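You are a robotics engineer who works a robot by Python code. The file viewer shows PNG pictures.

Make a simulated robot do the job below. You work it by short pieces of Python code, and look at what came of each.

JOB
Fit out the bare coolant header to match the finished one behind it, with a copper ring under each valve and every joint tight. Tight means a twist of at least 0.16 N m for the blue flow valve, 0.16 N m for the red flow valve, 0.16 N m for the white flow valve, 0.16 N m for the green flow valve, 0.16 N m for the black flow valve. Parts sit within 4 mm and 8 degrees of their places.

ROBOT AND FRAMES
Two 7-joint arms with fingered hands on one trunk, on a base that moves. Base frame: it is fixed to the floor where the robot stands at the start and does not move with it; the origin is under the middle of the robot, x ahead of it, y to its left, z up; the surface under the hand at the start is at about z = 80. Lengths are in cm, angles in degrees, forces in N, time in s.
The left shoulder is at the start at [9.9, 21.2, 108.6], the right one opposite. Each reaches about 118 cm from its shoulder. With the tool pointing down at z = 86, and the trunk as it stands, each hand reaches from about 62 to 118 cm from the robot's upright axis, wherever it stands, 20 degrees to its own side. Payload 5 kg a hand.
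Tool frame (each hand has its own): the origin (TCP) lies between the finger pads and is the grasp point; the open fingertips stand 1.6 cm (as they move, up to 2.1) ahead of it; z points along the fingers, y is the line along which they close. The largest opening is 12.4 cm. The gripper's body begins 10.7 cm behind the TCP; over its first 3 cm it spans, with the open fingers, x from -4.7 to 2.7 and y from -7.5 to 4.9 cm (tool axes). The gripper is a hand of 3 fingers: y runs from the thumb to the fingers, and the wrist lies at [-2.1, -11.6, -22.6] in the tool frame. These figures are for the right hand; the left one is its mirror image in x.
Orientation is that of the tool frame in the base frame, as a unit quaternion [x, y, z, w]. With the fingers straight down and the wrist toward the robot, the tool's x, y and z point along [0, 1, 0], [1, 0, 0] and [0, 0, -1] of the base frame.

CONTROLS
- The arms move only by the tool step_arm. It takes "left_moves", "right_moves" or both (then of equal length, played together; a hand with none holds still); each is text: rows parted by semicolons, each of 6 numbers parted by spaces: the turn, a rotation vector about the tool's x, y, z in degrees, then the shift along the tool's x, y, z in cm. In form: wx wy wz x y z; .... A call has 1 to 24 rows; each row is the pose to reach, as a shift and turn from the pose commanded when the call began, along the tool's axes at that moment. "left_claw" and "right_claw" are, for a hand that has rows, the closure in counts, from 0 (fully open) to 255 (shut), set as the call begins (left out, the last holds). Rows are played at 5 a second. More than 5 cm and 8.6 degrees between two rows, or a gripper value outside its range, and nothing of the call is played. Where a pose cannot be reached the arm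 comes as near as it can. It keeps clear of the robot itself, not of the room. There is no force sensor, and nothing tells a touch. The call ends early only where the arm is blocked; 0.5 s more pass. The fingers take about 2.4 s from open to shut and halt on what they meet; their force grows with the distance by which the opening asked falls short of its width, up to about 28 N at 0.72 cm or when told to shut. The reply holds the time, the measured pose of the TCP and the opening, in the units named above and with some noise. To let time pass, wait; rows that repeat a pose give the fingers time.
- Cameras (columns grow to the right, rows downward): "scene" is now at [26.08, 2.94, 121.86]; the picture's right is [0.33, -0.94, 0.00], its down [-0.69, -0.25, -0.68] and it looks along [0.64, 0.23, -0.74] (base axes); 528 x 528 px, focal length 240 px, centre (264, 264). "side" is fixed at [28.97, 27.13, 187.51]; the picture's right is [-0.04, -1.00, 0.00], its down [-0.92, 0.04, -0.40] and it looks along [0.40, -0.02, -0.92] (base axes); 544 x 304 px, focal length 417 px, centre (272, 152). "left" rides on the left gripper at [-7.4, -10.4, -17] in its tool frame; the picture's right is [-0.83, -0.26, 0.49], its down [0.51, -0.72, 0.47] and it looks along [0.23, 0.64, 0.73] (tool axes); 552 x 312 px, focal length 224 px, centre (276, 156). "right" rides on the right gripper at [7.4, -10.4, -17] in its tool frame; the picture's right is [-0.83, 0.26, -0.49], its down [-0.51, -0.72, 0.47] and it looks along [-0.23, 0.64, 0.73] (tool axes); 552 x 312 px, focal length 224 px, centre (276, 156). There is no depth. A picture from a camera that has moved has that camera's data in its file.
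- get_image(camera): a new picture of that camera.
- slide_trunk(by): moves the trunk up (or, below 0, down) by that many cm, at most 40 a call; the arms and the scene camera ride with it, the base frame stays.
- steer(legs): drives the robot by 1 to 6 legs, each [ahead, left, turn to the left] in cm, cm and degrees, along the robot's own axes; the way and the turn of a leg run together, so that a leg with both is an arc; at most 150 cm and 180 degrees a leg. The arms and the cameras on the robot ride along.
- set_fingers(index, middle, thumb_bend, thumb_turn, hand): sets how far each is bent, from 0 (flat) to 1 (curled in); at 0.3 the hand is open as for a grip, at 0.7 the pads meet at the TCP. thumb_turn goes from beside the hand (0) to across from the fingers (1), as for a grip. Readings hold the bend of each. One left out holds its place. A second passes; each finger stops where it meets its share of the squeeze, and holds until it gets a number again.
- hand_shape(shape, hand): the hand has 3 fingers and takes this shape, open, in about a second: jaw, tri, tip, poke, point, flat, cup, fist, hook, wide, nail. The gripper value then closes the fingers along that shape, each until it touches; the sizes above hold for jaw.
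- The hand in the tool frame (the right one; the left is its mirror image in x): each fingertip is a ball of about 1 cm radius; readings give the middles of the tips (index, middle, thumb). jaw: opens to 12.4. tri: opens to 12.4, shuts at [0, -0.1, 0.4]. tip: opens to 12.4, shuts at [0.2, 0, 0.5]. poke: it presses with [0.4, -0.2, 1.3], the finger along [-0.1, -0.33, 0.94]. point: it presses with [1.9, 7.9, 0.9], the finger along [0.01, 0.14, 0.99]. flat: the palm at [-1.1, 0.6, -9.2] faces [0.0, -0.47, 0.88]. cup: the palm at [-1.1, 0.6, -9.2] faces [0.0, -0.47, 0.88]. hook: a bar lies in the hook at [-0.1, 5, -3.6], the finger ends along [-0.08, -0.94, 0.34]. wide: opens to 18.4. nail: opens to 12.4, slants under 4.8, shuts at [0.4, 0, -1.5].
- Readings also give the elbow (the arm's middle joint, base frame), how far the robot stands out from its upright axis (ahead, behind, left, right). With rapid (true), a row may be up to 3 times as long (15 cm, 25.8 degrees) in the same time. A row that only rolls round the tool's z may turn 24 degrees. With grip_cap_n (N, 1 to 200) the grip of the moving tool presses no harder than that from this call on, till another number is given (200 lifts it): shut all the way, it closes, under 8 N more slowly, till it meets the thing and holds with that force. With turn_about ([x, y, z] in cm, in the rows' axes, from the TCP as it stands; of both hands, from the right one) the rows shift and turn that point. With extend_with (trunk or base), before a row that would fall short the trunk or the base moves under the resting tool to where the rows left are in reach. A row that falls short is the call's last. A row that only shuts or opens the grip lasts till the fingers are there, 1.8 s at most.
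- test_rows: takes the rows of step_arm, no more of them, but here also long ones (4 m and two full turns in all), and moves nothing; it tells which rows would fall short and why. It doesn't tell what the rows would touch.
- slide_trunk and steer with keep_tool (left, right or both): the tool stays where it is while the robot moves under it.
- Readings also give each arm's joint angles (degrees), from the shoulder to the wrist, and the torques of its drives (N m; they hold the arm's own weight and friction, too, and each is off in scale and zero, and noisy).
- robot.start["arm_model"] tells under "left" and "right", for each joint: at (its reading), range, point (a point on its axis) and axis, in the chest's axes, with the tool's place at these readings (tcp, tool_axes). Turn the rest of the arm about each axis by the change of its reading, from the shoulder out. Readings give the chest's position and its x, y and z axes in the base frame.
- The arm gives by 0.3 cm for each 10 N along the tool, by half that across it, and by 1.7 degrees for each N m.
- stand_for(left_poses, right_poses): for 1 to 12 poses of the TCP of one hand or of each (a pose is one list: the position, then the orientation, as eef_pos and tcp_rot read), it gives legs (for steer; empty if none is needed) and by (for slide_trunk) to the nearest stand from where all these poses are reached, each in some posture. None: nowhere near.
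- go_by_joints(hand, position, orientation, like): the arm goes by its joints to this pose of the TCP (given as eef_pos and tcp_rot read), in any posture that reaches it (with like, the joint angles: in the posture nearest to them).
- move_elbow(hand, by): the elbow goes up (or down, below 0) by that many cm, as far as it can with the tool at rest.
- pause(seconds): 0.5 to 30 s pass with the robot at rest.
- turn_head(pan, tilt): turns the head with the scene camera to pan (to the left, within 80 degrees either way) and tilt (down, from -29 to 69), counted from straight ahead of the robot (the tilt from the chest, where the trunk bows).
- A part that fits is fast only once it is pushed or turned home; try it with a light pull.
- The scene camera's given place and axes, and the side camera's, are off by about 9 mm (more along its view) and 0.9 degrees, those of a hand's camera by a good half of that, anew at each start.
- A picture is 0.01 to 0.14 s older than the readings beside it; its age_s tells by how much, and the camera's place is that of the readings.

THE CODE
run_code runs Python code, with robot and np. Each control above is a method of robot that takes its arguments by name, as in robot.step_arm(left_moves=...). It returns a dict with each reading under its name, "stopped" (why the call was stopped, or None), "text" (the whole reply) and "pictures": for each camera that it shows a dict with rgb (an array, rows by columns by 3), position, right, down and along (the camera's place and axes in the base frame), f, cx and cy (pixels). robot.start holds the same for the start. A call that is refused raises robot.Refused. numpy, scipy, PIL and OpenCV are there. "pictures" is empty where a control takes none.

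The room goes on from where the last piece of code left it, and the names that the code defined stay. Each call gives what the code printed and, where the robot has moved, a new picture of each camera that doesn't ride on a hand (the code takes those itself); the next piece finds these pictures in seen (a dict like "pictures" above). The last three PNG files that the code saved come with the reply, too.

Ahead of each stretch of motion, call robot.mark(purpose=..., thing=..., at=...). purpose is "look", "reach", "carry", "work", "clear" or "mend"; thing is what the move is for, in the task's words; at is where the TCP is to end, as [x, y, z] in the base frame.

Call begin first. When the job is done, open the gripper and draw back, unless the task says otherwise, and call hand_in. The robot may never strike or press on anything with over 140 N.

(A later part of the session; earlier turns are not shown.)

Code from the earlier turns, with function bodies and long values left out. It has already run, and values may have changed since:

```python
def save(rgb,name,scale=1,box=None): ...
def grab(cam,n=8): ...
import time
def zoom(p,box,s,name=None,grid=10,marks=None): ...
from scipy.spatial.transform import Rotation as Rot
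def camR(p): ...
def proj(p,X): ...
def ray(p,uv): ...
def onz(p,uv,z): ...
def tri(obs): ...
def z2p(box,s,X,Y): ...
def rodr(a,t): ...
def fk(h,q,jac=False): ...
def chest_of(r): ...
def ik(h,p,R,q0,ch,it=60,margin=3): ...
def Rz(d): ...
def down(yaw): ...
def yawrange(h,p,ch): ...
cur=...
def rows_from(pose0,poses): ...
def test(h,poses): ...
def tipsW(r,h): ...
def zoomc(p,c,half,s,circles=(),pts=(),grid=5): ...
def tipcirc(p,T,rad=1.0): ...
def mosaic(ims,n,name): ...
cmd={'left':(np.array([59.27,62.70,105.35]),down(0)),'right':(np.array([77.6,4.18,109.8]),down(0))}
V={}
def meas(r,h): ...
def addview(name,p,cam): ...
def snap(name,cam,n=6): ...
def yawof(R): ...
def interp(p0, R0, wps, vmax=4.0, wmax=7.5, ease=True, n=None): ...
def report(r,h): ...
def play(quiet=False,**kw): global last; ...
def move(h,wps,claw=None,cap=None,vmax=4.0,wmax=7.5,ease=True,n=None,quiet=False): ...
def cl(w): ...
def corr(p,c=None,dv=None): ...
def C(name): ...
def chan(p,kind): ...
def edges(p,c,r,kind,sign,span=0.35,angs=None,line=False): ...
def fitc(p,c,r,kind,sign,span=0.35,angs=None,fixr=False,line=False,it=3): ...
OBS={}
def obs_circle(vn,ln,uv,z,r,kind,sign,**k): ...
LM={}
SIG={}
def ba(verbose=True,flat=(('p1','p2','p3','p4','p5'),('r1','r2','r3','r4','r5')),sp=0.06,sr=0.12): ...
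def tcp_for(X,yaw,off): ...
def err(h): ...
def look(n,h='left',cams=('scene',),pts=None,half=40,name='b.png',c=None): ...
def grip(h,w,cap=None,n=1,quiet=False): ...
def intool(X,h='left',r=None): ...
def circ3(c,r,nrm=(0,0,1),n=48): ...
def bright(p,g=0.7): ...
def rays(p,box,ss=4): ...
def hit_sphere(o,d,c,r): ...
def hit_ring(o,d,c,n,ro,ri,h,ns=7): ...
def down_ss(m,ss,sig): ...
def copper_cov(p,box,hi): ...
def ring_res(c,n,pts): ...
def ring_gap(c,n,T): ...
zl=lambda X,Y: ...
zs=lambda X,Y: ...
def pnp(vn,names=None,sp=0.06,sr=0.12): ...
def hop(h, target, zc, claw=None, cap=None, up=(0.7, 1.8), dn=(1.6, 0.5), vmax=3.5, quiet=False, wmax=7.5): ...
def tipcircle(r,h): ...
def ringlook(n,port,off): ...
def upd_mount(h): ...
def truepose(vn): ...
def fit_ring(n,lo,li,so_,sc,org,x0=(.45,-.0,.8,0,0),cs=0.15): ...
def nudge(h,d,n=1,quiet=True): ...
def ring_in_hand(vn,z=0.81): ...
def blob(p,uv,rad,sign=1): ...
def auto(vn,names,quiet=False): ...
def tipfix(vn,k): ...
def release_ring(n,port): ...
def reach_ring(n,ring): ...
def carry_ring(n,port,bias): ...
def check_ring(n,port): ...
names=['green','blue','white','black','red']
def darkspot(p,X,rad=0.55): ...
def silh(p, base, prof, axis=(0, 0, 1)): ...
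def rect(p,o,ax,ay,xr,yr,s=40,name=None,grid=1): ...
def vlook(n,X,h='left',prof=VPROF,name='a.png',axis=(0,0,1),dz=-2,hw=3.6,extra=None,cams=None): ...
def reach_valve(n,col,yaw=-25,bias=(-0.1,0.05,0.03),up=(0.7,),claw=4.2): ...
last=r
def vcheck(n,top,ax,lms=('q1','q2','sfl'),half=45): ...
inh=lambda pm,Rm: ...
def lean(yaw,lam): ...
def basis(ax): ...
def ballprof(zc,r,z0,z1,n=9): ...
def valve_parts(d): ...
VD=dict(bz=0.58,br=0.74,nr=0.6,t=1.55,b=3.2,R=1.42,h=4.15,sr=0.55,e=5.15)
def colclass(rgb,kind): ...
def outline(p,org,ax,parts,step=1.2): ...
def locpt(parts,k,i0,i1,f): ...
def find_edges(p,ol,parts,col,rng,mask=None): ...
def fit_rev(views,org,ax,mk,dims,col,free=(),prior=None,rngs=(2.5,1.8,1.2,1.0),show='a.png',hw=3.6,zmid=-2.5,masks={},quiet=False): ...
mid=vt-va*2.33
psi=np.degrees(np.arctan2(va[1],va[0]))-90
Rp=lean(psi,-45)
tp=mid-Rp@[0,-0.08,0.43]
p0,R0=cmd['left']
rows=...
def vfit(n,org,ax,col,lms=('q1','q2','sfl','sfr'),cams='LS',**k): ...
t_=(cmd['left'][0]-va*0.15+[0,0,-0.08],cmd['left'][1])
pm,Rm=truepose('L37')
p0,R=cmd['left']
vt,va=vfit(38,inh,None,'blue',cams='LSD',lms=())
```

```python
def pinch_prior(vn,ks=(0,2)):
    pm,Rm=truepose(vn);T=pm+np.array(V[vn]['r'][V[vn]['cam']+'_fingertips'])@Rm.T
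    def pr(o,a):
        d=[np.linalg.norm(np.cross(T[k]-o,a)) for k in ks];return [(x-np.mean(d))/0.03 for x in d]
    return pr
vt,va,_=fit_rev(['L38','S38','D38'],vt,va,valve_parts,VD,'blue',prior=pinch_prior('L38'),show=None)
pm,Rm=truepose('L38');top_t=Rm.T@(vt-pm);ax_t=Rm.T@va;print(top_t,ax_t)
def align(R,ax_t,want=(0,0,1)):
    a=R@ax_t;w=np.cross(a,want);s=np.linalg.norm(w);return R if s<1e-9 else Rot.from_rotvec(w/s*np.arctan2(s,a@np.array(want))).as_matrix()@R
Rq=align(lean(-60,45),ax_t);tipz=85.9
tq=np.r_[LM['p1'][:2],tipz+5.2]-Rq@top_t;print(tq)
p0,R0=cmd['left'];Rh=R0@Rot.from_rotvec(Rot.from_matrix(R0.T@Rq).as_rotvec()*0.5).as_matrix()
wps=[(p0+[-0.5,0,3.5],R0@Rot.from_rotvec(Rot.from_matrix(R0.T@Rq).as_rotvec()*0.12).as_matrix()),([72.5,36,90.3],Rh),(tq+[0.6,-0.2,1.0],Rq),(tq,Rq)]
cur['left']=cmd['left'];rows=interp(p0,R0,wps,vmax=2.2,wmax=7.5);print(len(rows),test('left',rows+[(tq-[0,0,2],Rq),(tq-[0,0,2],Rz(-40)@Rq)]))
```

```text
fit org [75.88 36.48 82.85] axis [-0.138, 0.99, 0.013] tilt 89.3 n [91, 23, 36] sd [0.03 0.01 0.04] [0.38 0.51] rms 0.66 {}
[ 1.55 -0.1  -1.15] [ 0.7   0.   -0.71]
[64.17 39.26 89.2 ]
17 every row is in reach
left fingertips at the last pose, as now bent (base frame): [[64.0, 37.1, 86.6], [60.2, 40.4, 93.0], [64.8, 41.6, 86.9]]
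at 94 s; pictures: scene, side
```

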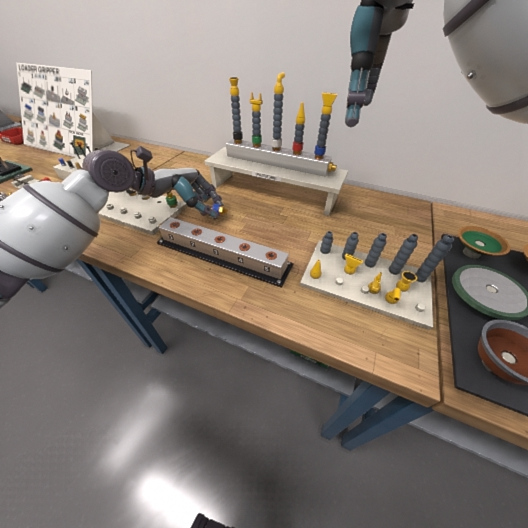

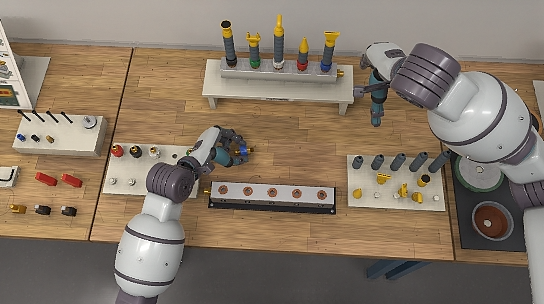

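```python
robot.mark(purpose='mend',thing='blue flow valve',at=list(tq-[0,0,1.6]))
r=play(left=rows)
for i in (3,4,5): LM['q%d'%i]=LM['p%d'%i]+[0.0,-0.03,0.2]
snap('L39','left');zoom(V['L39'],(0,0,552,312),2,'b.png',grid=20,marks=[proj(C('L39'),LM[l]) for l in LM]);
vt,va=vfit(39,inh,None,'blue',cams='LSD',lms=('q2','q3','sfl'))
```

```text
t 97.6 left pos [64.35 39.16 88.98] yaw -60.1 err [ 0.18 -0.1  -0.22] [-0.11  0.17 -0.12] w 2.49 bend [0.61, 1.0, 0.62, 1.0] stop None
    tips [[-0.26, 2.21, 0.53], [1.15, -0.26, -7.12], [0.03, -2.42, 0.31]] q [47.5, 100.8, -19.2, 135.2, 50.2, -31.3, -6.1] tau [25.08, 24.63, 9.15, -2.16, -0.49, 1.75, 0.19]
L39 [('q2', [0.25, 0.06], 1.23), ('sfl', [-1.53, 0.75])]
fit org [64.07 39.5  91.03] axis [-0.037, 0.039, 0.999] tilt 3.1 n [76, 11, 6] sd [0.08 0.02 0.03] [0.49 0.31] rms 0.53 {}
tcp [64.14 39.15 89.05] true-cmd [-0.03 -0.11 -0.15] top in tool [ 1.46 -0.33 -1.34] axis in tool [0.688, -0.05, -0.724]
tips along axis [-2.67  3.97 -2.08] radial [[1.24, -2.06, 0.13], [-3.51, -2.34, -0.04], [-1.02, 1.95, -0.11]]
at 98 s; pictures: scene, side, b.png, a.png
```

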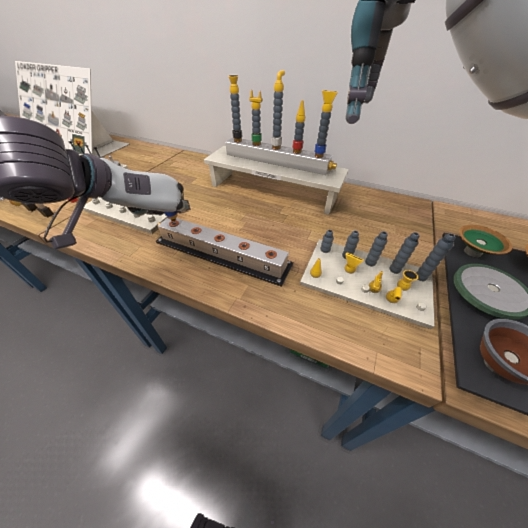

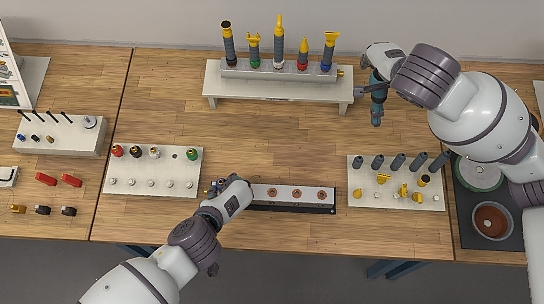

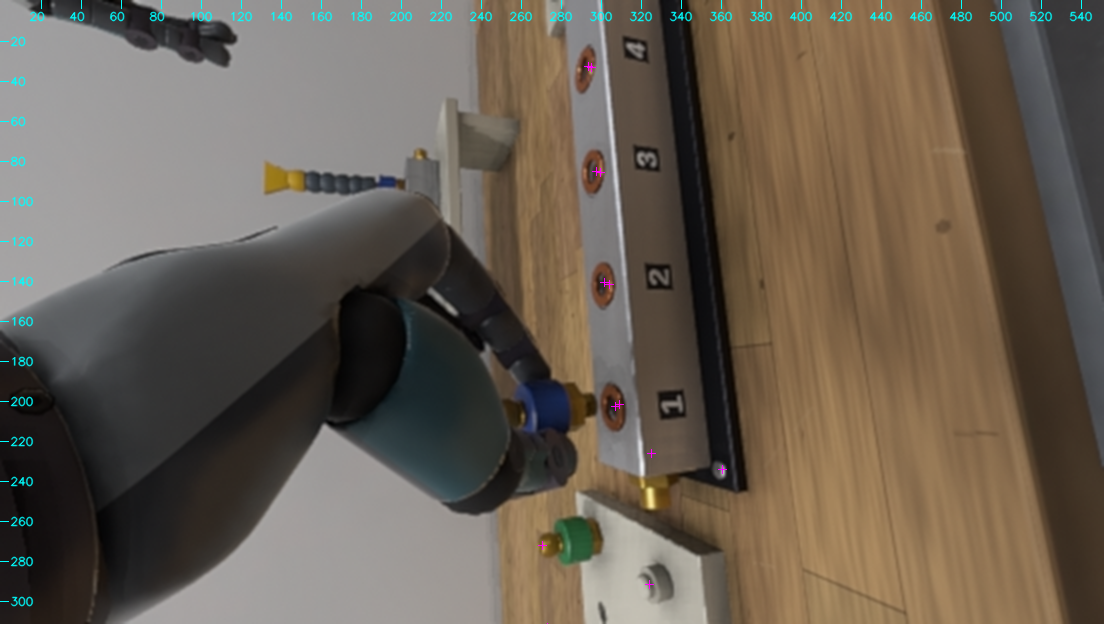

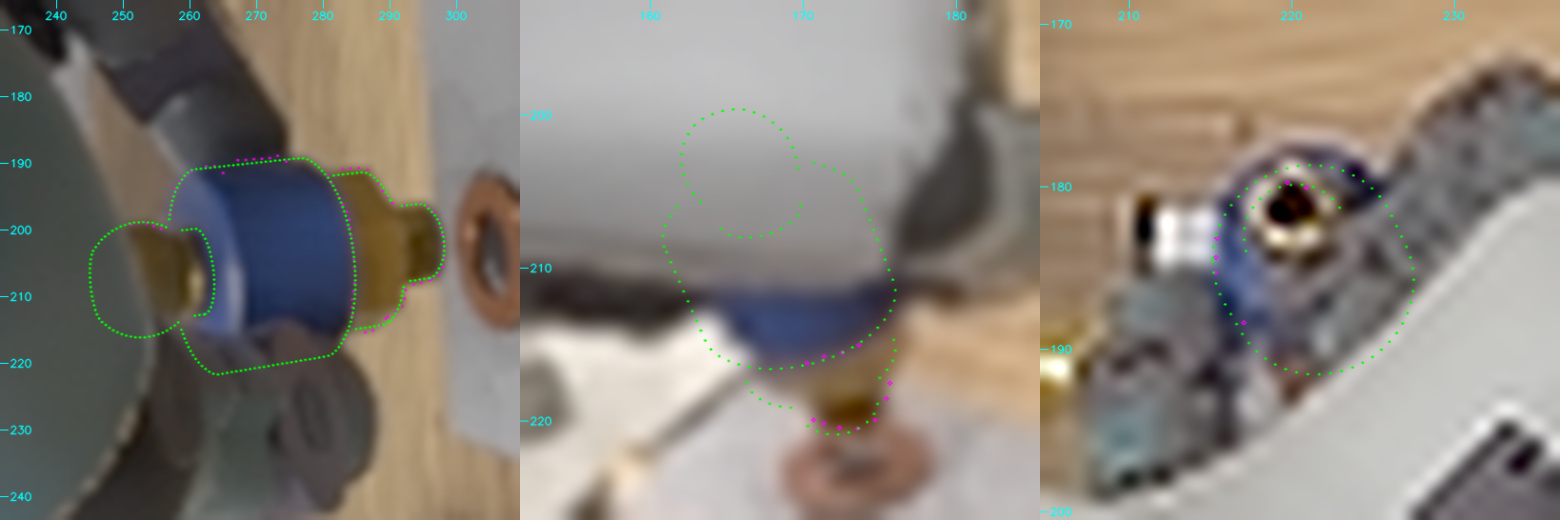

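```python
for vn in ['L29','L30','L31','L32','L33','L34','L35','L39']: auto(vn,['q1','q2','q3','q4','q5'] if vn not in('L29',) else ['q2','q3','q4','q5'],quiet=True)
for vn in ['L21','L22']: auto(vn,['q3'],quiet=True)
for vn in ['L25','L26']: auto(vn,['q4'],quiet=True)
auto('D35',['q1','q2','q3','q4','q5']);auto('S39',['q1','q2','q3','q4','q5','sfr']);auto('S35',['q1','q2','q3','q4','q5','sfr'])
for vn in ['L29','L39']: OBS[(vn,'vgreen')]=darkspot(C(vn),LM['vgreen'],0.4);SIG[(vn,'vgreen')]=0.6
OBS.pop(('L39','vgreen'))
print([k for k in OBS if k[0]=='L39'])
FLAT=(('p1','p2','p3','p4','p5'),('r1','r2','r3','r4','r5'),tuple('v'+n for n in names),('q1','q2','q3','q4','q5'))
t0=time.time();ba(True,flat=FLAT,sp=0.08);print(time.time()-t0)
```

```text
D35 [('q1', [0.02, 0.01], 1.26), ('q2', [0.04, -0.02], 1.26), ('q3', [-0.03, -0.04], 1.25), ('q4', [0.01, 0.09], 1.26), ('q5', [-0.04, -0.0], 1.25)]
S39 [('q1', [-0.01, -0.01], 1.23), ('q2', [-0.02, -0.08], 1.25), ('q3', [0.07, 0.04], 1.22), ('q4', [0.04, 0.11], 1.24), ('q5', [0.03, 0.02], 1.23), ('sfr', [0.07, -0.19])]
S35 [('q1', [0.06, 0.11], 1.28), ('q2', [-0.07, -0.04], 1.29), ('q3', [0.04, 0.01], 1.2), ('q4', [0.01, 0.12], 1.24), ('q5', [0.0, 0.02], 1.21), ('sfr', [-0.14, 0.28])]
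[('L39', 'q2'), ('L39', 'sfl'), ('L39', 'q1'), ('L39', 'q4')]
cost 112.9 dof 348
scene [ 0.11  0.08  1.37  0.79 -0.01  0.07] +- [0.22 0.35 0.2  0.38 0.24 0.15]
side [-0.15 -0.32 -0.76  0.52 -0.5  -0.33] +- [0.39 0.5  0.19 0.26 0.2  0.08]
left [ 0.32 -0.25 -0.79  0.19  0.06 -0.29] +- [0.06 0.05 0.06 0.08 0.11 0.06]
right [0. 0. 0. 0. 0. 0.] +- [0.33 0.33 0.5  0.33 0.33 0.33]
p1 [64.32 39.48 84.52] +- [0.04 0.04 0.07]
p2 [63.76 33.1  84.52] +- [0.04 0.04 0.07]
p3 [63.21 26.71 84.52] +- [0.05 0.04 0.07]
p4 [62.65 20.31 84.52] +- [0.05 0.04 0.07]
p5 [62.09 13.92 84.52] +- [0.05 0.05 0.07]
q1 [64.36 39.56 84.77] +- [0.04 0.04 0.07]
q2 [63.77 33.06 84.77] +- [0.04 0.04 0.07]
q3 [63.14 26.63 84.79] +- [0.05 0.04 0.07]
q4 [62.65 20.37 84.76] +- [0.05 0.04 0.07]
q5 [62.05 13.9  84.77] +- [0.06 0.06 0.07]
r1 [68.8  69.89 82.58] +- [0.07 0.06 0.09]
r2 [68.35 64.68 82.58] +- [0.07 0.06 0.09]
r3 [67.9  59.5  82.58] +- [0.07 0.05 0.09]
r4 [67.44 54.32 82.58] +- [0.06 0.05 0.09]
r5 [66.98 49.12 82.58] +- [0.06 0.04 0.09]
sfl [61.54 42.96 80.92] +- [0.04 0.04 0.07]
sfr [58.73 11.02 80.98] +- [0.05 0.05 0.08]
vblack [76.72 63.97 85.74] +- [0.09 0.07 0.08]
vblue [75.85 53.59 85.74] +- [0.08 0.06 0.08]
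vgreen [75.35 48.36 85.75] +- [0.07 0.05 0.08]
vred [77.2  69.19 85.75] +- [0.1  0.07 0.08]
vwhite [76.26 58.79 85.74] +- [0.08 0.05 0.08]
big: {('L23', 'vgreen'): [-0.63, 0.48], ('S0', 'r1'): [-0.08, -0.72], ('S0', 'r2'): [0.06, -0.76], ('S0', 'r4'): [-0.04, -0.68], ('S0', 'sfl'): [0.7, 0.54], ('L2', 'tip', (np.float64(268.0), np.float64(175.0))): [-0.68, 0.44], ('S2', 'tip', (np.float64(132.0), np.float64(209.0))): [-0.11, 0.57]}
15.324097394943237
at 98 s; pictures: none, as the robot has not moved
```

```python
def bore_prior(vn,uv,s=0.25):
    p=C(vn);return lambda o,a:list((proj(p,o-a*0.05)-uv)/s)
def both(*prs): return lambda o,a:np.concatenate([np.atleast_1d(p(o,a)) for p in prs])
u=darkspot(C('D39'),vt,0.5);print(u)
vt,va,_=fit_rev(['L39','S39','D39'],vt,va,valve_parts,VD,'blue',prior=both(pinch_prior('L39'),bore_prior('D39',u)))
pm,Rm=truepose('L39');top_t=Rm.T@(vt-pm);ax_t=Rm.T@va;print(top_t,ax_t,'tip-port',vt-va*5.2-LM['p1'],'true-cmd',pm-cmd['left'][0])
```

```text
[219.95 181.17]
fit org [64.32 39.46 90.97] axis [-0.025, 0.039, 0.999] tilt 2.7 n [75, 15, 6] sd [0.04 0.02 0.02] [0.49 0.33] rms 0.61 {}
[ 1.51 -0.21 -1.2 ] [ 0.7  -0.04 -0.72] tip-port [ 0.14 -0.22  1.25] true-cmd [ 0.06 -0.11 -0.14]
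at 98 s; pictures: a.png
```

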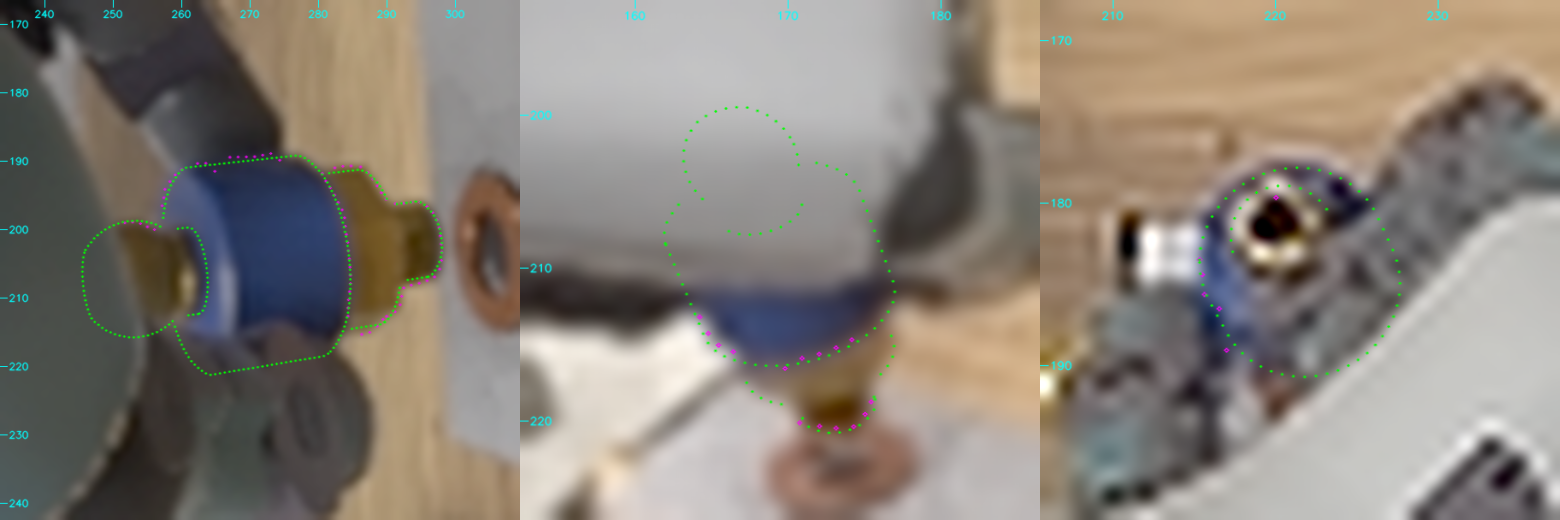

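```python
def servo(h,vn,org,ax,along,target,gain=1.0,straight=1.0):
    # command pose that takes the point org+ax*along to target, with the axis upright
    pm,Rm=truepose(vn);P=org+ax*along;Rd=align(np.eye(3),ax);Rd=Rot.from_rotvec(Rot.from_matrix(Rd).as_rotvec()*straight).as_matrix()
    pn=np.array(target)+Rd@(pm-P);return (cmd[h][0]+(pn-pm)*gain,Rd@cmd[h][1])
tgt=np.r_[(LM['q1'][:2]+LM['p1'][:2])/2,85.08]
r=move('left',[servo('left','L39',vt,va,-5.2,tgt)],n=3)
def vfit2(n,port,col='blue',lms=('q2','q3','q4','sfl'),ks=(0,2)):
    global vt,va,top_t,ax_t
    vn='L%d'%n;snap(vn,'left');snap('S%d'%n,'scene');snap('D%d'%n,'side');auto(vn,lms,True);pnp(vn,sp=0.08);auto('S%d'%n,['q2','q3','q4','q5','sfr'],True);pnp('S%d'%n)
    pm,Rm=truepose(vn);o,a=inh(pm,Rm);u=darkspot(C('D%d'%n),o,0.5)
    vt,va,_=fit_rev([vn,'S%d'%n,'D%d'%n],o,a,valve_parts,VD,col,prior=both(pinch_prior(vn,ks),bore_prior('D%d'%n,u)))
    top_t=Rm.T@(vt-pm);ax_t=Rm.T@va;print(top_t,ax_t,'tip-port',vt-va*5.2-LM[port],'true-cmd',pm-cmd['left'][0])
vfit2(40,'p1')
```

```text
t 98.7 left pos [64.15 39.35 88.43] yaw -60.1 err [ 0.02 -0.05 -0.07] [ 0.07  0.23 -0.09] w 2.49 bend [0.61, 1.0, 0.62, 1.0] stop None
    tips [[-0.26, 2.21, 0.53], [1.15, -0.26, -7.12], [0.03, -2.42, 0.31]] q [44.4, 99.3, -15.4, 135.2, 51.8, -35.2, -9.4] tau [23.89, 24.4, 9.61, -1.73, -0.55, 1.74, 0.15]
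fit org [64.2  39.51 90.3 ] axis [-0.017, -0.023, 1.0] tilt 1.6 n [75, 8, 9] sd [0.04 0.02 0.02] [0.68 0.38] rms 0.64 {}
[ 1.48 -0.19 -1.25] [ 0.68 -0.04 -0.73] tip-port [-0.03  0.15  0.59] true-cmd [-0.04 -0.06 -0.13]
at 99 s; pictures: scene, side, a.png
```

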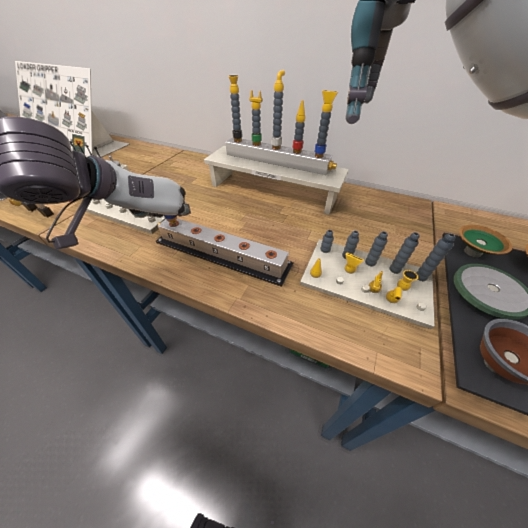

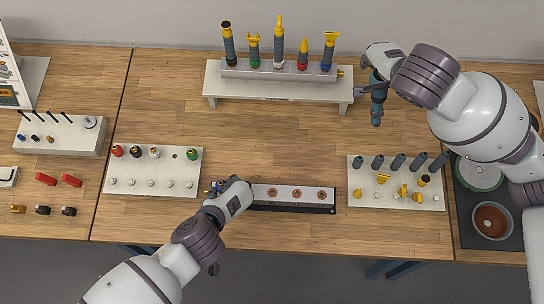

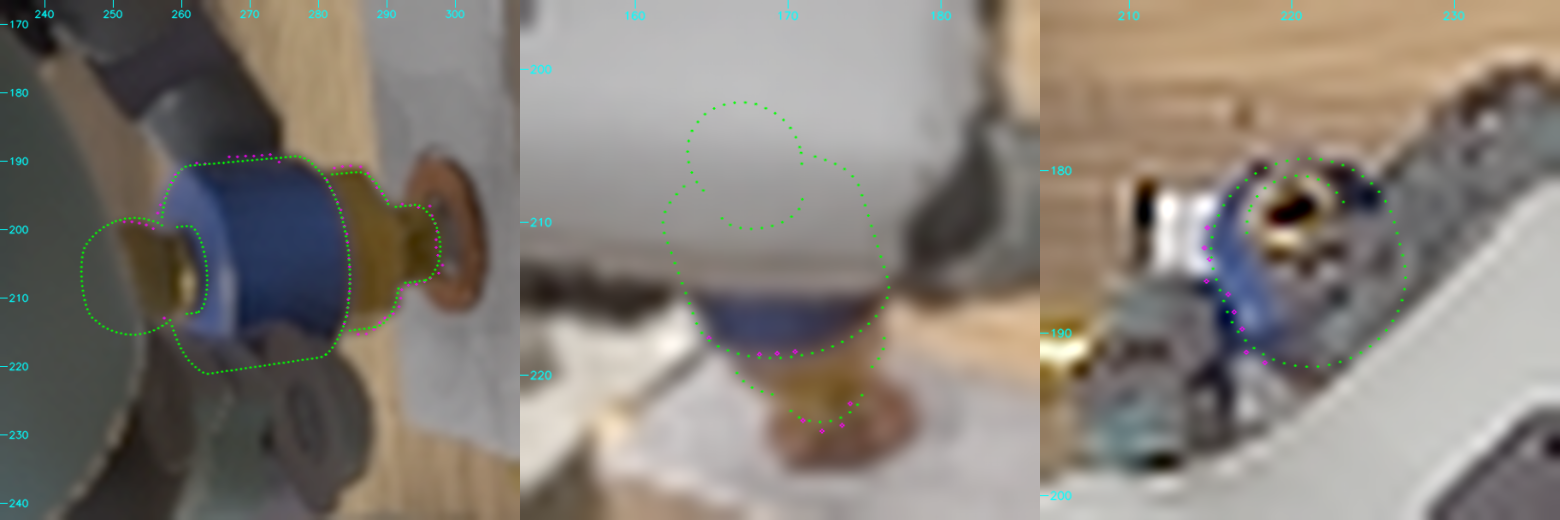

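```python
a1=servo('left','L40',vt,va,-5.2,np.r_[64.33,39.50,85.0],straight=0.6)
r=play(left=[a1,(a1[0]-[0,0,0.25],a1[1]),(a1[0]-[0,0,0.5],a1[1]),(a1[0]-[0,0,0.75],a1[1])])
vfit2(41,'p1')
```

```text
t 99.7 left pos [64.06 39.28 87.69] yaw -60.1 err [-0.14 -0.03  0.04] [ 0.14 -0.01 -0.09] w 2.5 bend [0.61, 1.0, 0.62, 1.0] stop None
    tips [[-0.11, 2.28, 0.47], [1.15, -0.26, -7.12], [-0.07, -2.33, 0.35]] q [44.1, 98.9, -16.0, 134.8, 51.6, -34.4, -9.3] tau [24.5, 24.77, 8.36, -1.49, -0.75, 0.78, -0.13]
fit org [64.26 39.45 89.6 ] axis [-0.061, -0.011, 0.998] tilt 3.6 n [60, 9, 8] sd [0.04 0.03 0.02] [0.69 0.47] rms 0.55 {}
[ 1.42 -0.17 -1.31] [ 0.65 -0.06 -0.76] tip-port [ 0.25  0.03 -0.1 ] true-cmd [-0.01  0.01  0.02]
at 100 s; pictures: scene, side, a.png
```

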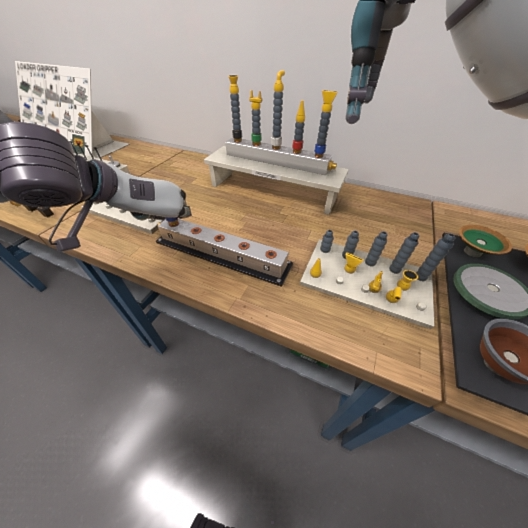

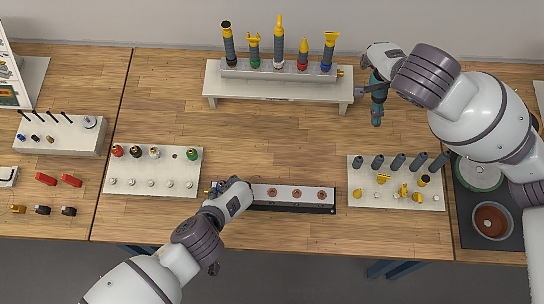

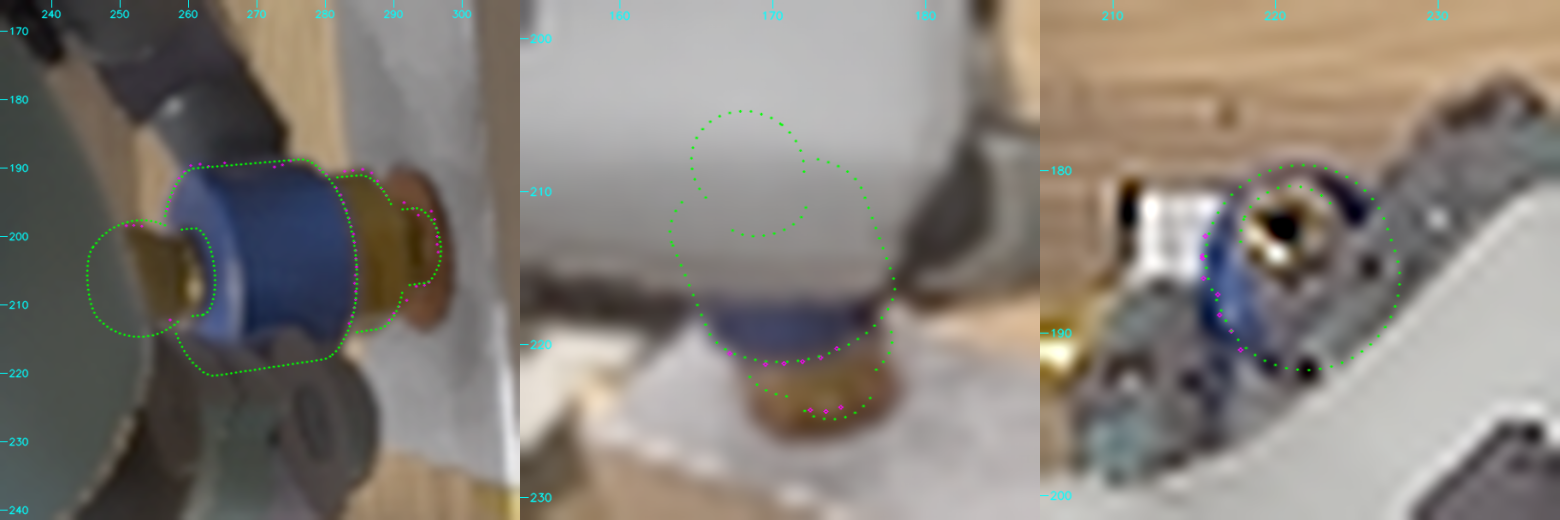

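```python
def about(pose,c,ang,dz=0):
    c=np.r_[c[:2],0];return (c+Rz(ang)@(pose[0]-c)+[0,0,dz],Rz(ang)@pose[1])
robot.mark(purpose='work',thing='blue flow valve',at=list(about(cmd['left'],LM['p1'],-75)[0]))
rows=[about(cmd['left'],LM['p1'],a,a/75*0.12) for a in -np.r_[4,np.arange(11.5,73,7.5),75]]
cur['left']=cmd['left'];t_=test('left',rows);print(t_)
if t_.startswith('every'):
    r=play(left=rows)
    snap('L42','left');snap('S42','scene');snap('D42','side');auto('L42',['q2','q3','q4','q5','sfl','sfr']);pnp('L42',sp=0.08)
    vt,va,_=fit_rev(['L42','S42','D42'],np.r_[LM['p1'][:2],89.55],[0,0,1],valve_parts,VD,'blue',prior=lambda o,a:(o-a*5.2-LM['p1'])[:2]/0.05)
```

```text
every row is in reach
left fingertips at the last pose, as now bent (base frame): [[62.6, 37.8, 86.8], [61.3, 42.5, 93.4], [65.9, 41.1, 87.2]]
t 102.8 left pos [64.01 39.59 87.56] yaw -134.9 err [-0.11  0.04  0.03] [-0.18 -0.12  0.12] w 2.47 bend [0.62, 1.0, 0.62, 1.0] stop None
    tips [[-0.19, 2.15, 0.5], [1.15, -0.26, -7.12], [-0.1, -2.44, 0.35]] q [7.7, 133.9, -10.4, 102.6, 13.8, 64.0, -7.6] tau [38.67, 20.97, 4.75, -5.55, 1.35, 2.04, 0.03]
L42 [('sfl', [-1.26, 2.13]), ('sfr', [3.2, -3.19])]
fit org [64.34 39.62 89.69] axis [-0.014, 0.029, 0.999] tilt 1.9 n [75, 14, 7] sd [0.03 0.04 0.02] [0.52 0.61] rms 0.62 {}
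at 103 s; pictures: scene, side, a.png
```

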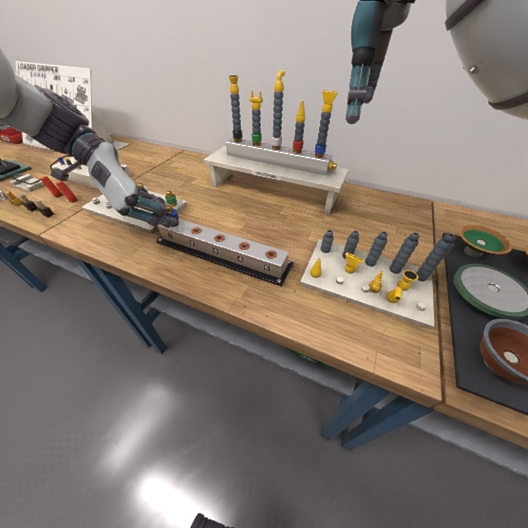

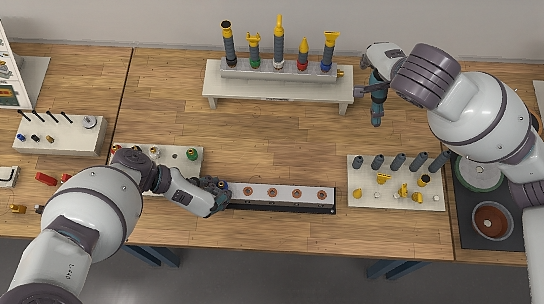

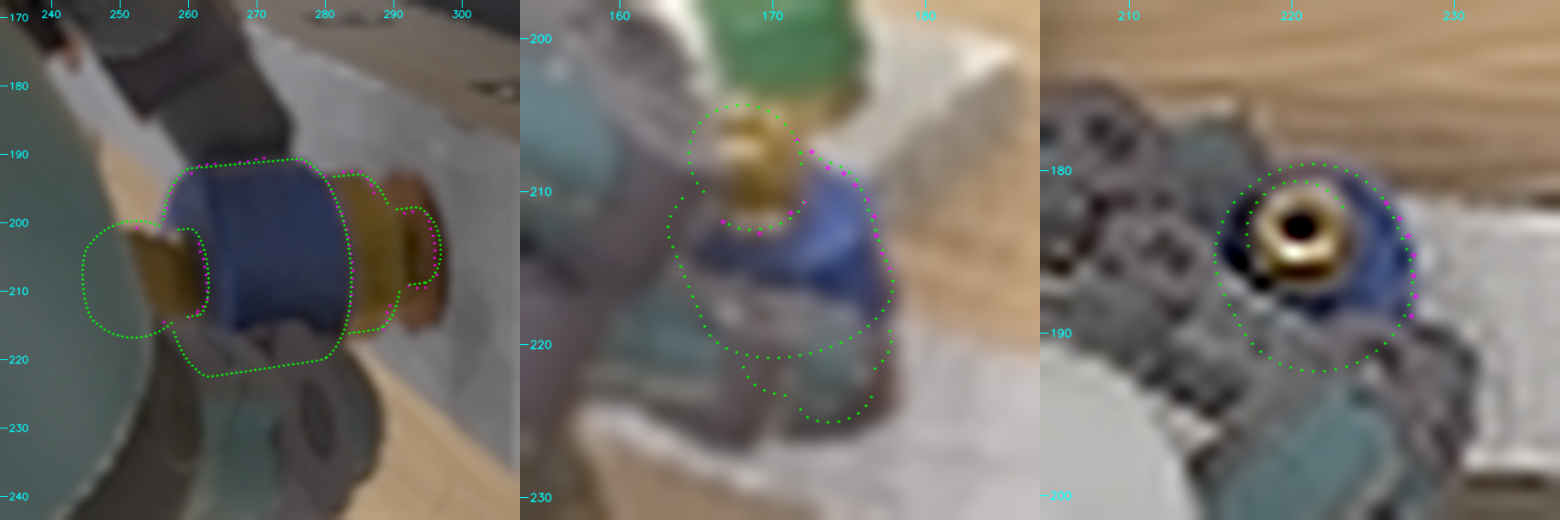

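```python
robot.mark(purpose='clear',thing='blue flow valve',at=list(cmd['left'][0]))
r=play(left=[cmd['left']]*3,left_claw=cl(4.6),grip_cap_n=20)
OBS.pop(('L42','sfr'),None);pnp('L42',sp=0.08)
snap('L43','left');snap('S43','scene');snap('D43','side');auto('L43',['sfl']);pnp('L43',sp=0.08)
vt,va,_=fit_rev(['L43','S43','D43'],np.r_[LM['p1'][:2],89.6],[0,0,1],valve_parts,VD,'blue',prior=both(lambda o,a:(o-a*5.2-LM['p1'])[:2]/0.05,bore_prior('D43',darkspot(C('D43'),vt,0.5))))
print(darkspot(C('D43'),vt,0.5),proj(C('D43'),np.r_[LM['p1'][:2],89.6]))
```

```text
t 104.7 left pos [64.04 39.47 87.33] yaw -134.9 err [-0.08 -0.08 -0.2 ] [-0.18 -0.12  0.12] w 4.44 bend [0.54, 0.93, 0.56, 1.0] stop None
    tips [[-0.16, 3.17, 0.52], [1.17, -0.49, -5.69], [-0.01, -3.53, 0.39]] q [7.6, 133.9, -10.4, 102.7, 13.9, 63.9, -7.7] tau [41.63, 20.29, 3.47, -6.81, 1.61, 1.6, 0.08]
L43 [('sfl', [-3.07, -0.07])]
fit org [64.27 39.51 89.59] axis [-0.003, 0.014, 1.0] tilt 0.8 n [78, 17, 9] sd [0.02 0.03 0.01] [0.38 0.52] rms 0.52 {}
[220.57 183.35] [220.62 183.2 ]
at 105 s; pictures: scene, side, a.png
```

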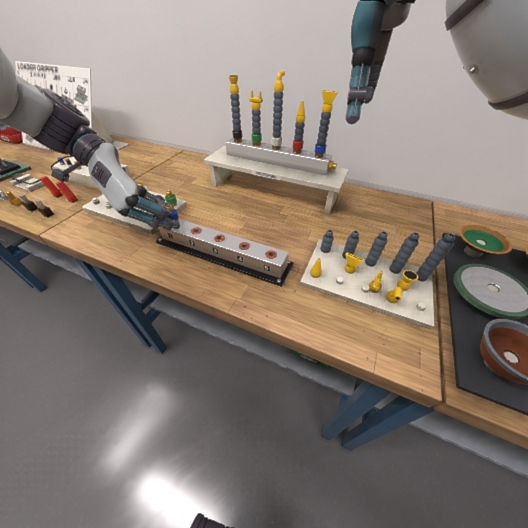

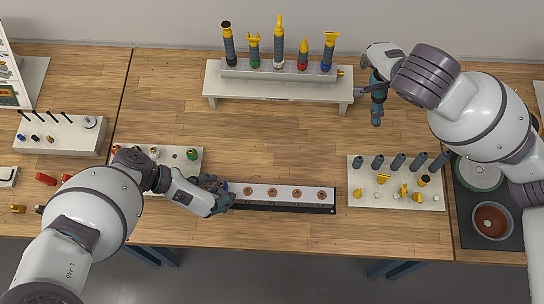

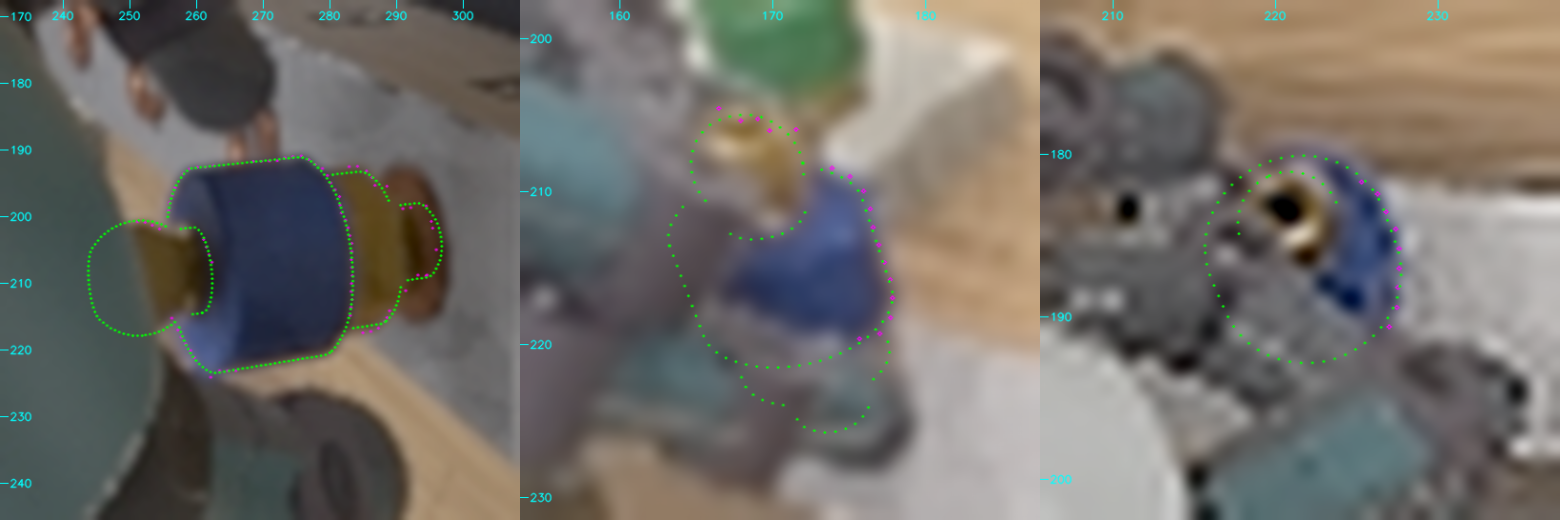

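```python
p0,R0=cmd['left'];vtop=np.r_[LM['p1'][:2],89.6]
gq=lambda top,yaw:tcp_for(top-[0,0,2.36],yaw,[0.3,-0.05,0.45])
Rm_=down(-70);rows1=interp(p0,R0,[(p0+[-0.5,0.5,2.6],R0@Rot.from_rotvec(Rot.from_matrix(R0.T@Rm_).as_rotvec()*0.15).as_matrix()),(np.r_[vtop[:2],92.5],Rm_)],vmax=1.5,wmax=7.8)
g=gq(vtop,45);rows2=interp(*rows1[-1],[(g[0]+[0,0,3.2],down(35)),g],vmax=1.2,wmax=7.8)
cur['left']=cmd['left'];print(len(rows1),len(rows2),test('left',rows1+rows2[::2]+[g]+[about(g,vtop,a) for a in(-60,-120,-180)]))
```

```text
12 18 REF the rows must be a list of 1 to 24 entries
at 105 s; pictures: none, as the robot has not moved
```

```python
t_=test('left',rows1[1::2]+rows2[::3]+[g]+[about(g,vtop,a) for a in(-60,-120,-180)]);print(t_)
if t_.startswith('every'):
    robot.mark(purpose='reach',thing='blue flow valve',at=list(g[0]))
    r=play(left=rows1)
    r=robot.hand_shape(shape='jaw',hand='left');last=r
    r=play(left=rows2,left_claw=cl(4.0))
    snap('L44','left');snap('S44','scene');snap('D44','side')
    zoom(V['L44'],(0,0,552,312),2,'b.png',grid=20,marks=[proj(C('L44'),LM[l]) for l in LM]);
    o,a,_=fit_rev(['L44'],vtop,[0,0,1],valve_parts,VD,'blue',prior=lambda o,a:np.r_[a[:2]/0.005,(o[2]-89.59)/0.03]);pm,Rm=truepose('L44');print(Rm.T@(o-pm))
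```

```text
left hand would fall short: row 10, 11, 12, 13 (row 10: joint 2, 7 at its end (1 is at the shoulder); short by 0.3 cm and 15.0 degrees; another posture of the arm reaches the last pose; with extend_with the robot looks for a place from which the rows are in reach)
left fingertips at the last pose, as now bent (base frame): [[61.7, 37.5, 87.1], [65.3, 39.2, 93.3], [66.5, 42.2, 87.2]]
at 105 s; pictures: scene, side
```

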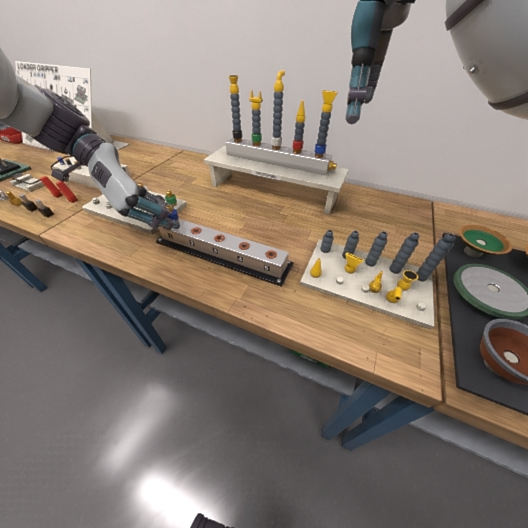

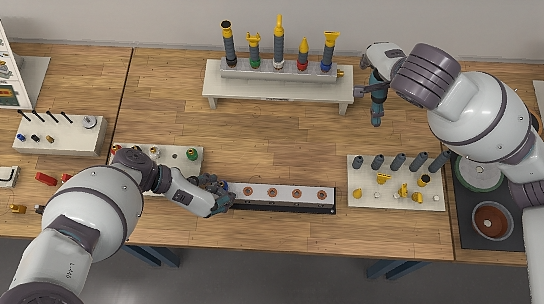

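```python
c_=np.r_[vtop[:2],0]
w1=(about(cmd['left'],vtop,20,2.5)[0],Rz(20)@R0);w2=(np.r_[vtop[:2]-[0.1,0.1],92.0],Rz(75)@R0);w3=(np.r_[vtop[:2]-[0.1,0.2],92.5],lean(-25,15))
rows1=interp(p0,R0,[w1,w2,w3],vmax=1.5,wmax=7.8)
rows2=interp(*rows1[-1],[(g[0]+[0,0,3.0],down(30)),g],vmax=1.2,wmax=7.8)
t_=test('left',rows1[1::2]+rows2[::3]+[g]+[about(g,vtop,a) for a in(-60,-120,-180)]);print(len(rows1),len(rows2),t_)
if t_.startswith('every'):
    robot.mark(purpose='reach',thing='blue flow valve',at=list(g[0]))
    r=play(left=rows1)
```

```text
17 11 every row is in reach
left fingertips at the last pose, as now bent (base frame): [[61.7, 37.5, 87.1], [65.3, 39.2, 93.3], [66.5, 42.2, 87.2]]
t 108.6 left pos [64.15 39.37 92.46] yaw -25.0 err [-0.07  0.09 -0.04] [-0.21  0.3   0.  ] w 4.44 bend [0.54, 0.93, 0.56, 1.0] stop None
    tips [[-0.16, 3.17, 0.52], [1.17, -0.49, -5.69], [-0.01, -3.53, 0.39]] q [27.6, 125.8, -1.4, 127.8, 77.4, -29.7, 31.0] tau [31.82, 20.32, 7.09, -6.98, -0.14, 1.26, 0.08]
at 109 s; pictures: scene, side
```

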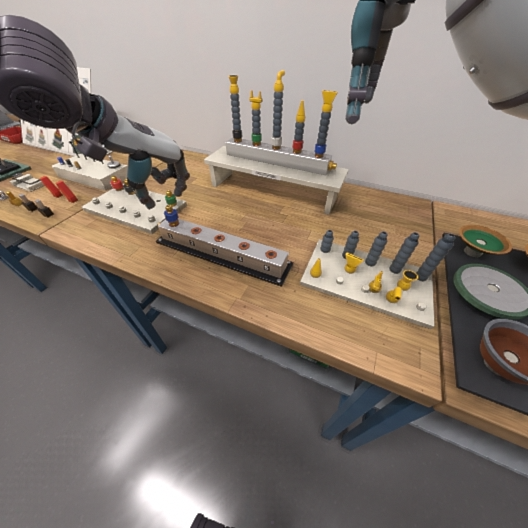

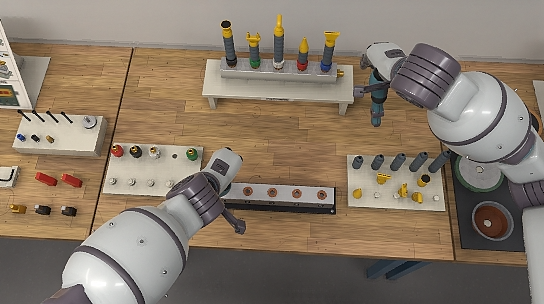

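```python
r=robot.hand_shape(shape='jaw',hand='left');last=r
r=play(left=rows2,left_claw=cl(4.0));print(r['left_elbow'],[l for l in r['text'].split('\n') if 'allow' in l])
snap('L44','left');snap('S44','scene');snap('D44','side')
zoom(V['L44'],(0,0,552,312),2,'b.png',grid=20,marks=[proj(C('L44'),LM[l]) for l in LM]);
o,a,_=fit_rev(['L44'],vtop,[0,0,1],valve_parts,VD,'blue',prior=lambda o,a:np.r_[a[:2]/0.005,(o[2]-89.59)/0.03]);pm,Rm=truepose('L44');print(Rm.T@(o-pm))
q=np.array(r['left_joint angles']);ch=chest_of(r)
for a_ in range(0,-211,-30):
    for k in range(3): q,e=ik('left',*about(g,vtop,min(0,a_+20-10*k)),q,ch)
    print(a_,np.round(q),e)
```

```text
t 112.2 left pos [64.52 39.27 87.65] yaw 45.0 err [-0.05 -0.04 -0.04] [ 0.    0.   -0.03] w 3.98 bend [0.57, 0.57, 0.57, 1.0] stop None
    tips [[-0.87, 3.02, 0.52], [1.58, 3.01, 0.49], [0.02, -3.06, 0.38]] q [8.8, 128.8, 14.9, 128.7, 67.1, -65.0, 113.7] tau [39.43, 15.94, 6.07, -5.83, -1.46, -0.42, -0.03]
[27.35, 57.83, 134.21] ["left joints allow a turn about the tool's z of: [60.0, -90.0]"]
fit org [64.29 39.42 89.57] axis [0.001, -0.001, 1.0] tilt 0.1 n [76] sd [0.01 0.02 0.03] [0.25 0.27] rms 0.85 {}
[ 0.11 -0.19 -1.96]
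0 [  9. 129.  15. 129.  67. -65. 114.] 0
-30 [ 18. 121.   7. 129.  63. -48.  83.] 0
-60 [ 23. 121.  -2. 124.  84. -26.  36.] 0
-90 [ 17. 108.  11. 116. 116. -40. -25.] 0
-120 [  0. 109.  27. 106. 136. -56. -65.] 0
-150 [-10. 116.  35.  98. 144. -73. -94.] 0
-180 [ -16.  123.   39.   93.  143.  -88. -118.] 0
-210 [ -19.  128.   41.   93.  135.  -99. -139.] 0
at 112 s; pictures: scene, side, b.png, a.png
```

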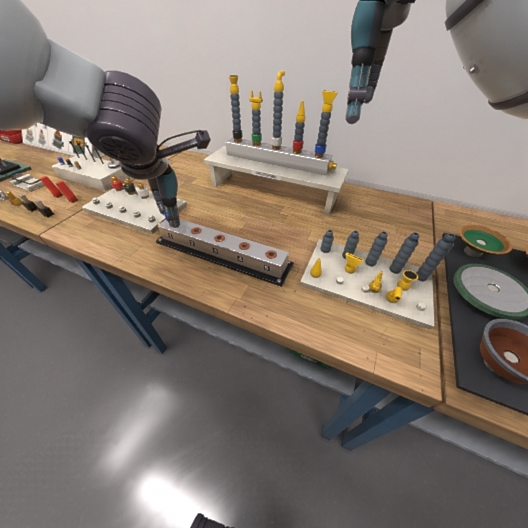

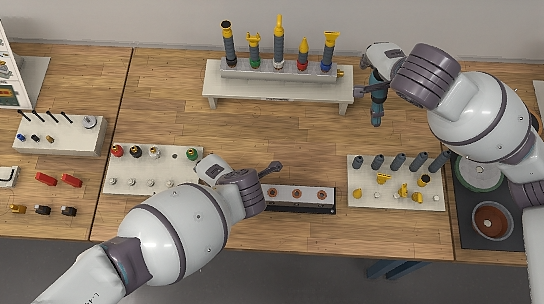

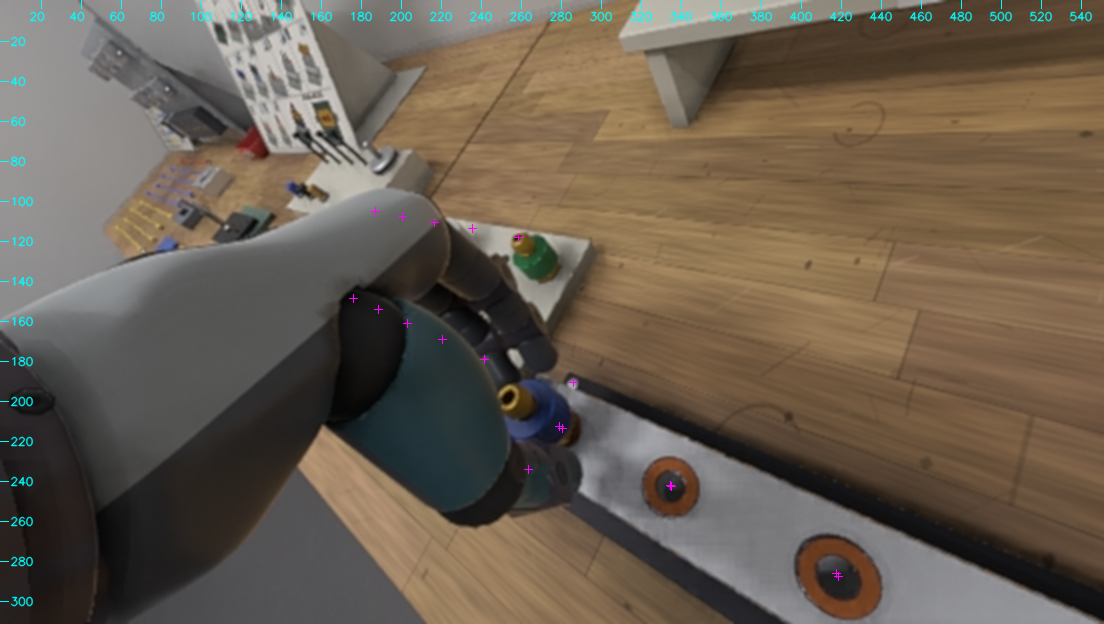

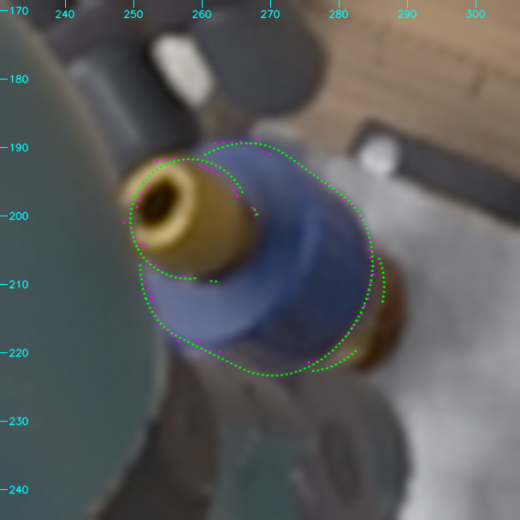

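```python
robot.mark(purpose='mend',thing='blue flow valve',at=list(cmd['left'][0]))
r=robot.move_elbow(hand='left',by=-33);last=r;report(r,'left');print(r['left_elbow'],[l for l in r['text'].split('\n') if 'allow' in l])
q=np.array(r['left_joint angles']);ch=chest_of(r)
for a_ in range(0,-211,-30):
    for k in range(3): q,e=ik('left',*about(g,vtop,min(0,a_+20-10*k)),q,ch)
    print(a_,np.round(q),e)
LM['sbl']=np.array([67.55,42.45,80.92])
snap('L45','left');auto('L45',['q2','q3','sbl']);print(pnp('L45',sp=0.08));pm,Rm=truepose('L45');print(Rm.T@(vtop-pm),pm-cmd['left'][0])
p=C('L45');u=darkspot(p,vtop,0.4);print(u,proj(p,vtop))
```

```text
t 116.1 left pos [64.53 39.3  87.69] yaw 44.9 err [-0.04 -0.01  0.  ] [-0.11  0.04 -0.13] w 3.98 bend [0.57, 0.57, 0.57, 1.0] stop None
    tips [[-0.87, 3.02, 0.52], [1.58, 3.01, 0.49], [0.02, -3.06, 0.38]] q [-61.8, 105.7, 102.5, 128.7, 54.0, -99.5, 94.3] tau [38.52, -4.45, 8.19, -0.81, -1.48, 0.33, -0.01]
[26.6, 66.39, 106.48] []
0 [ -62.  106.  103.  129.   54. -100.   95.] 0
-30 [-62.  98. 103. 129.  58. -77.  65.] 0
-60 [-63.  94. 103. 124.  75. -60.  27.] 0
-90 [-63.  95. 103. 116. 101. -58. -17.] 0
-120 [-63. 100. 104. 106. 118. -70. -52.] 0
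-150 [-63. 108. 104.  98. 124. -88. -78.] 0
-180 [ -62.  115.  104.   93.  124. -106. -100.] 0
-210 [ -43.  120.   79.   93.  123. -112. -128.] 0
L45 [('q2', [-0.05, -0.04], 1.19), ('sbl', [-0.97, 3.52])]
[ 0.16 -0.02  0.14  0.02 -0.2  -0.35]
[ 0.24 -0.25 -1.8 ] [0.1  0.18 0.11]
[253.96 198.68] [254.5  200.01]
at 116 s; pictures: scene, side
```

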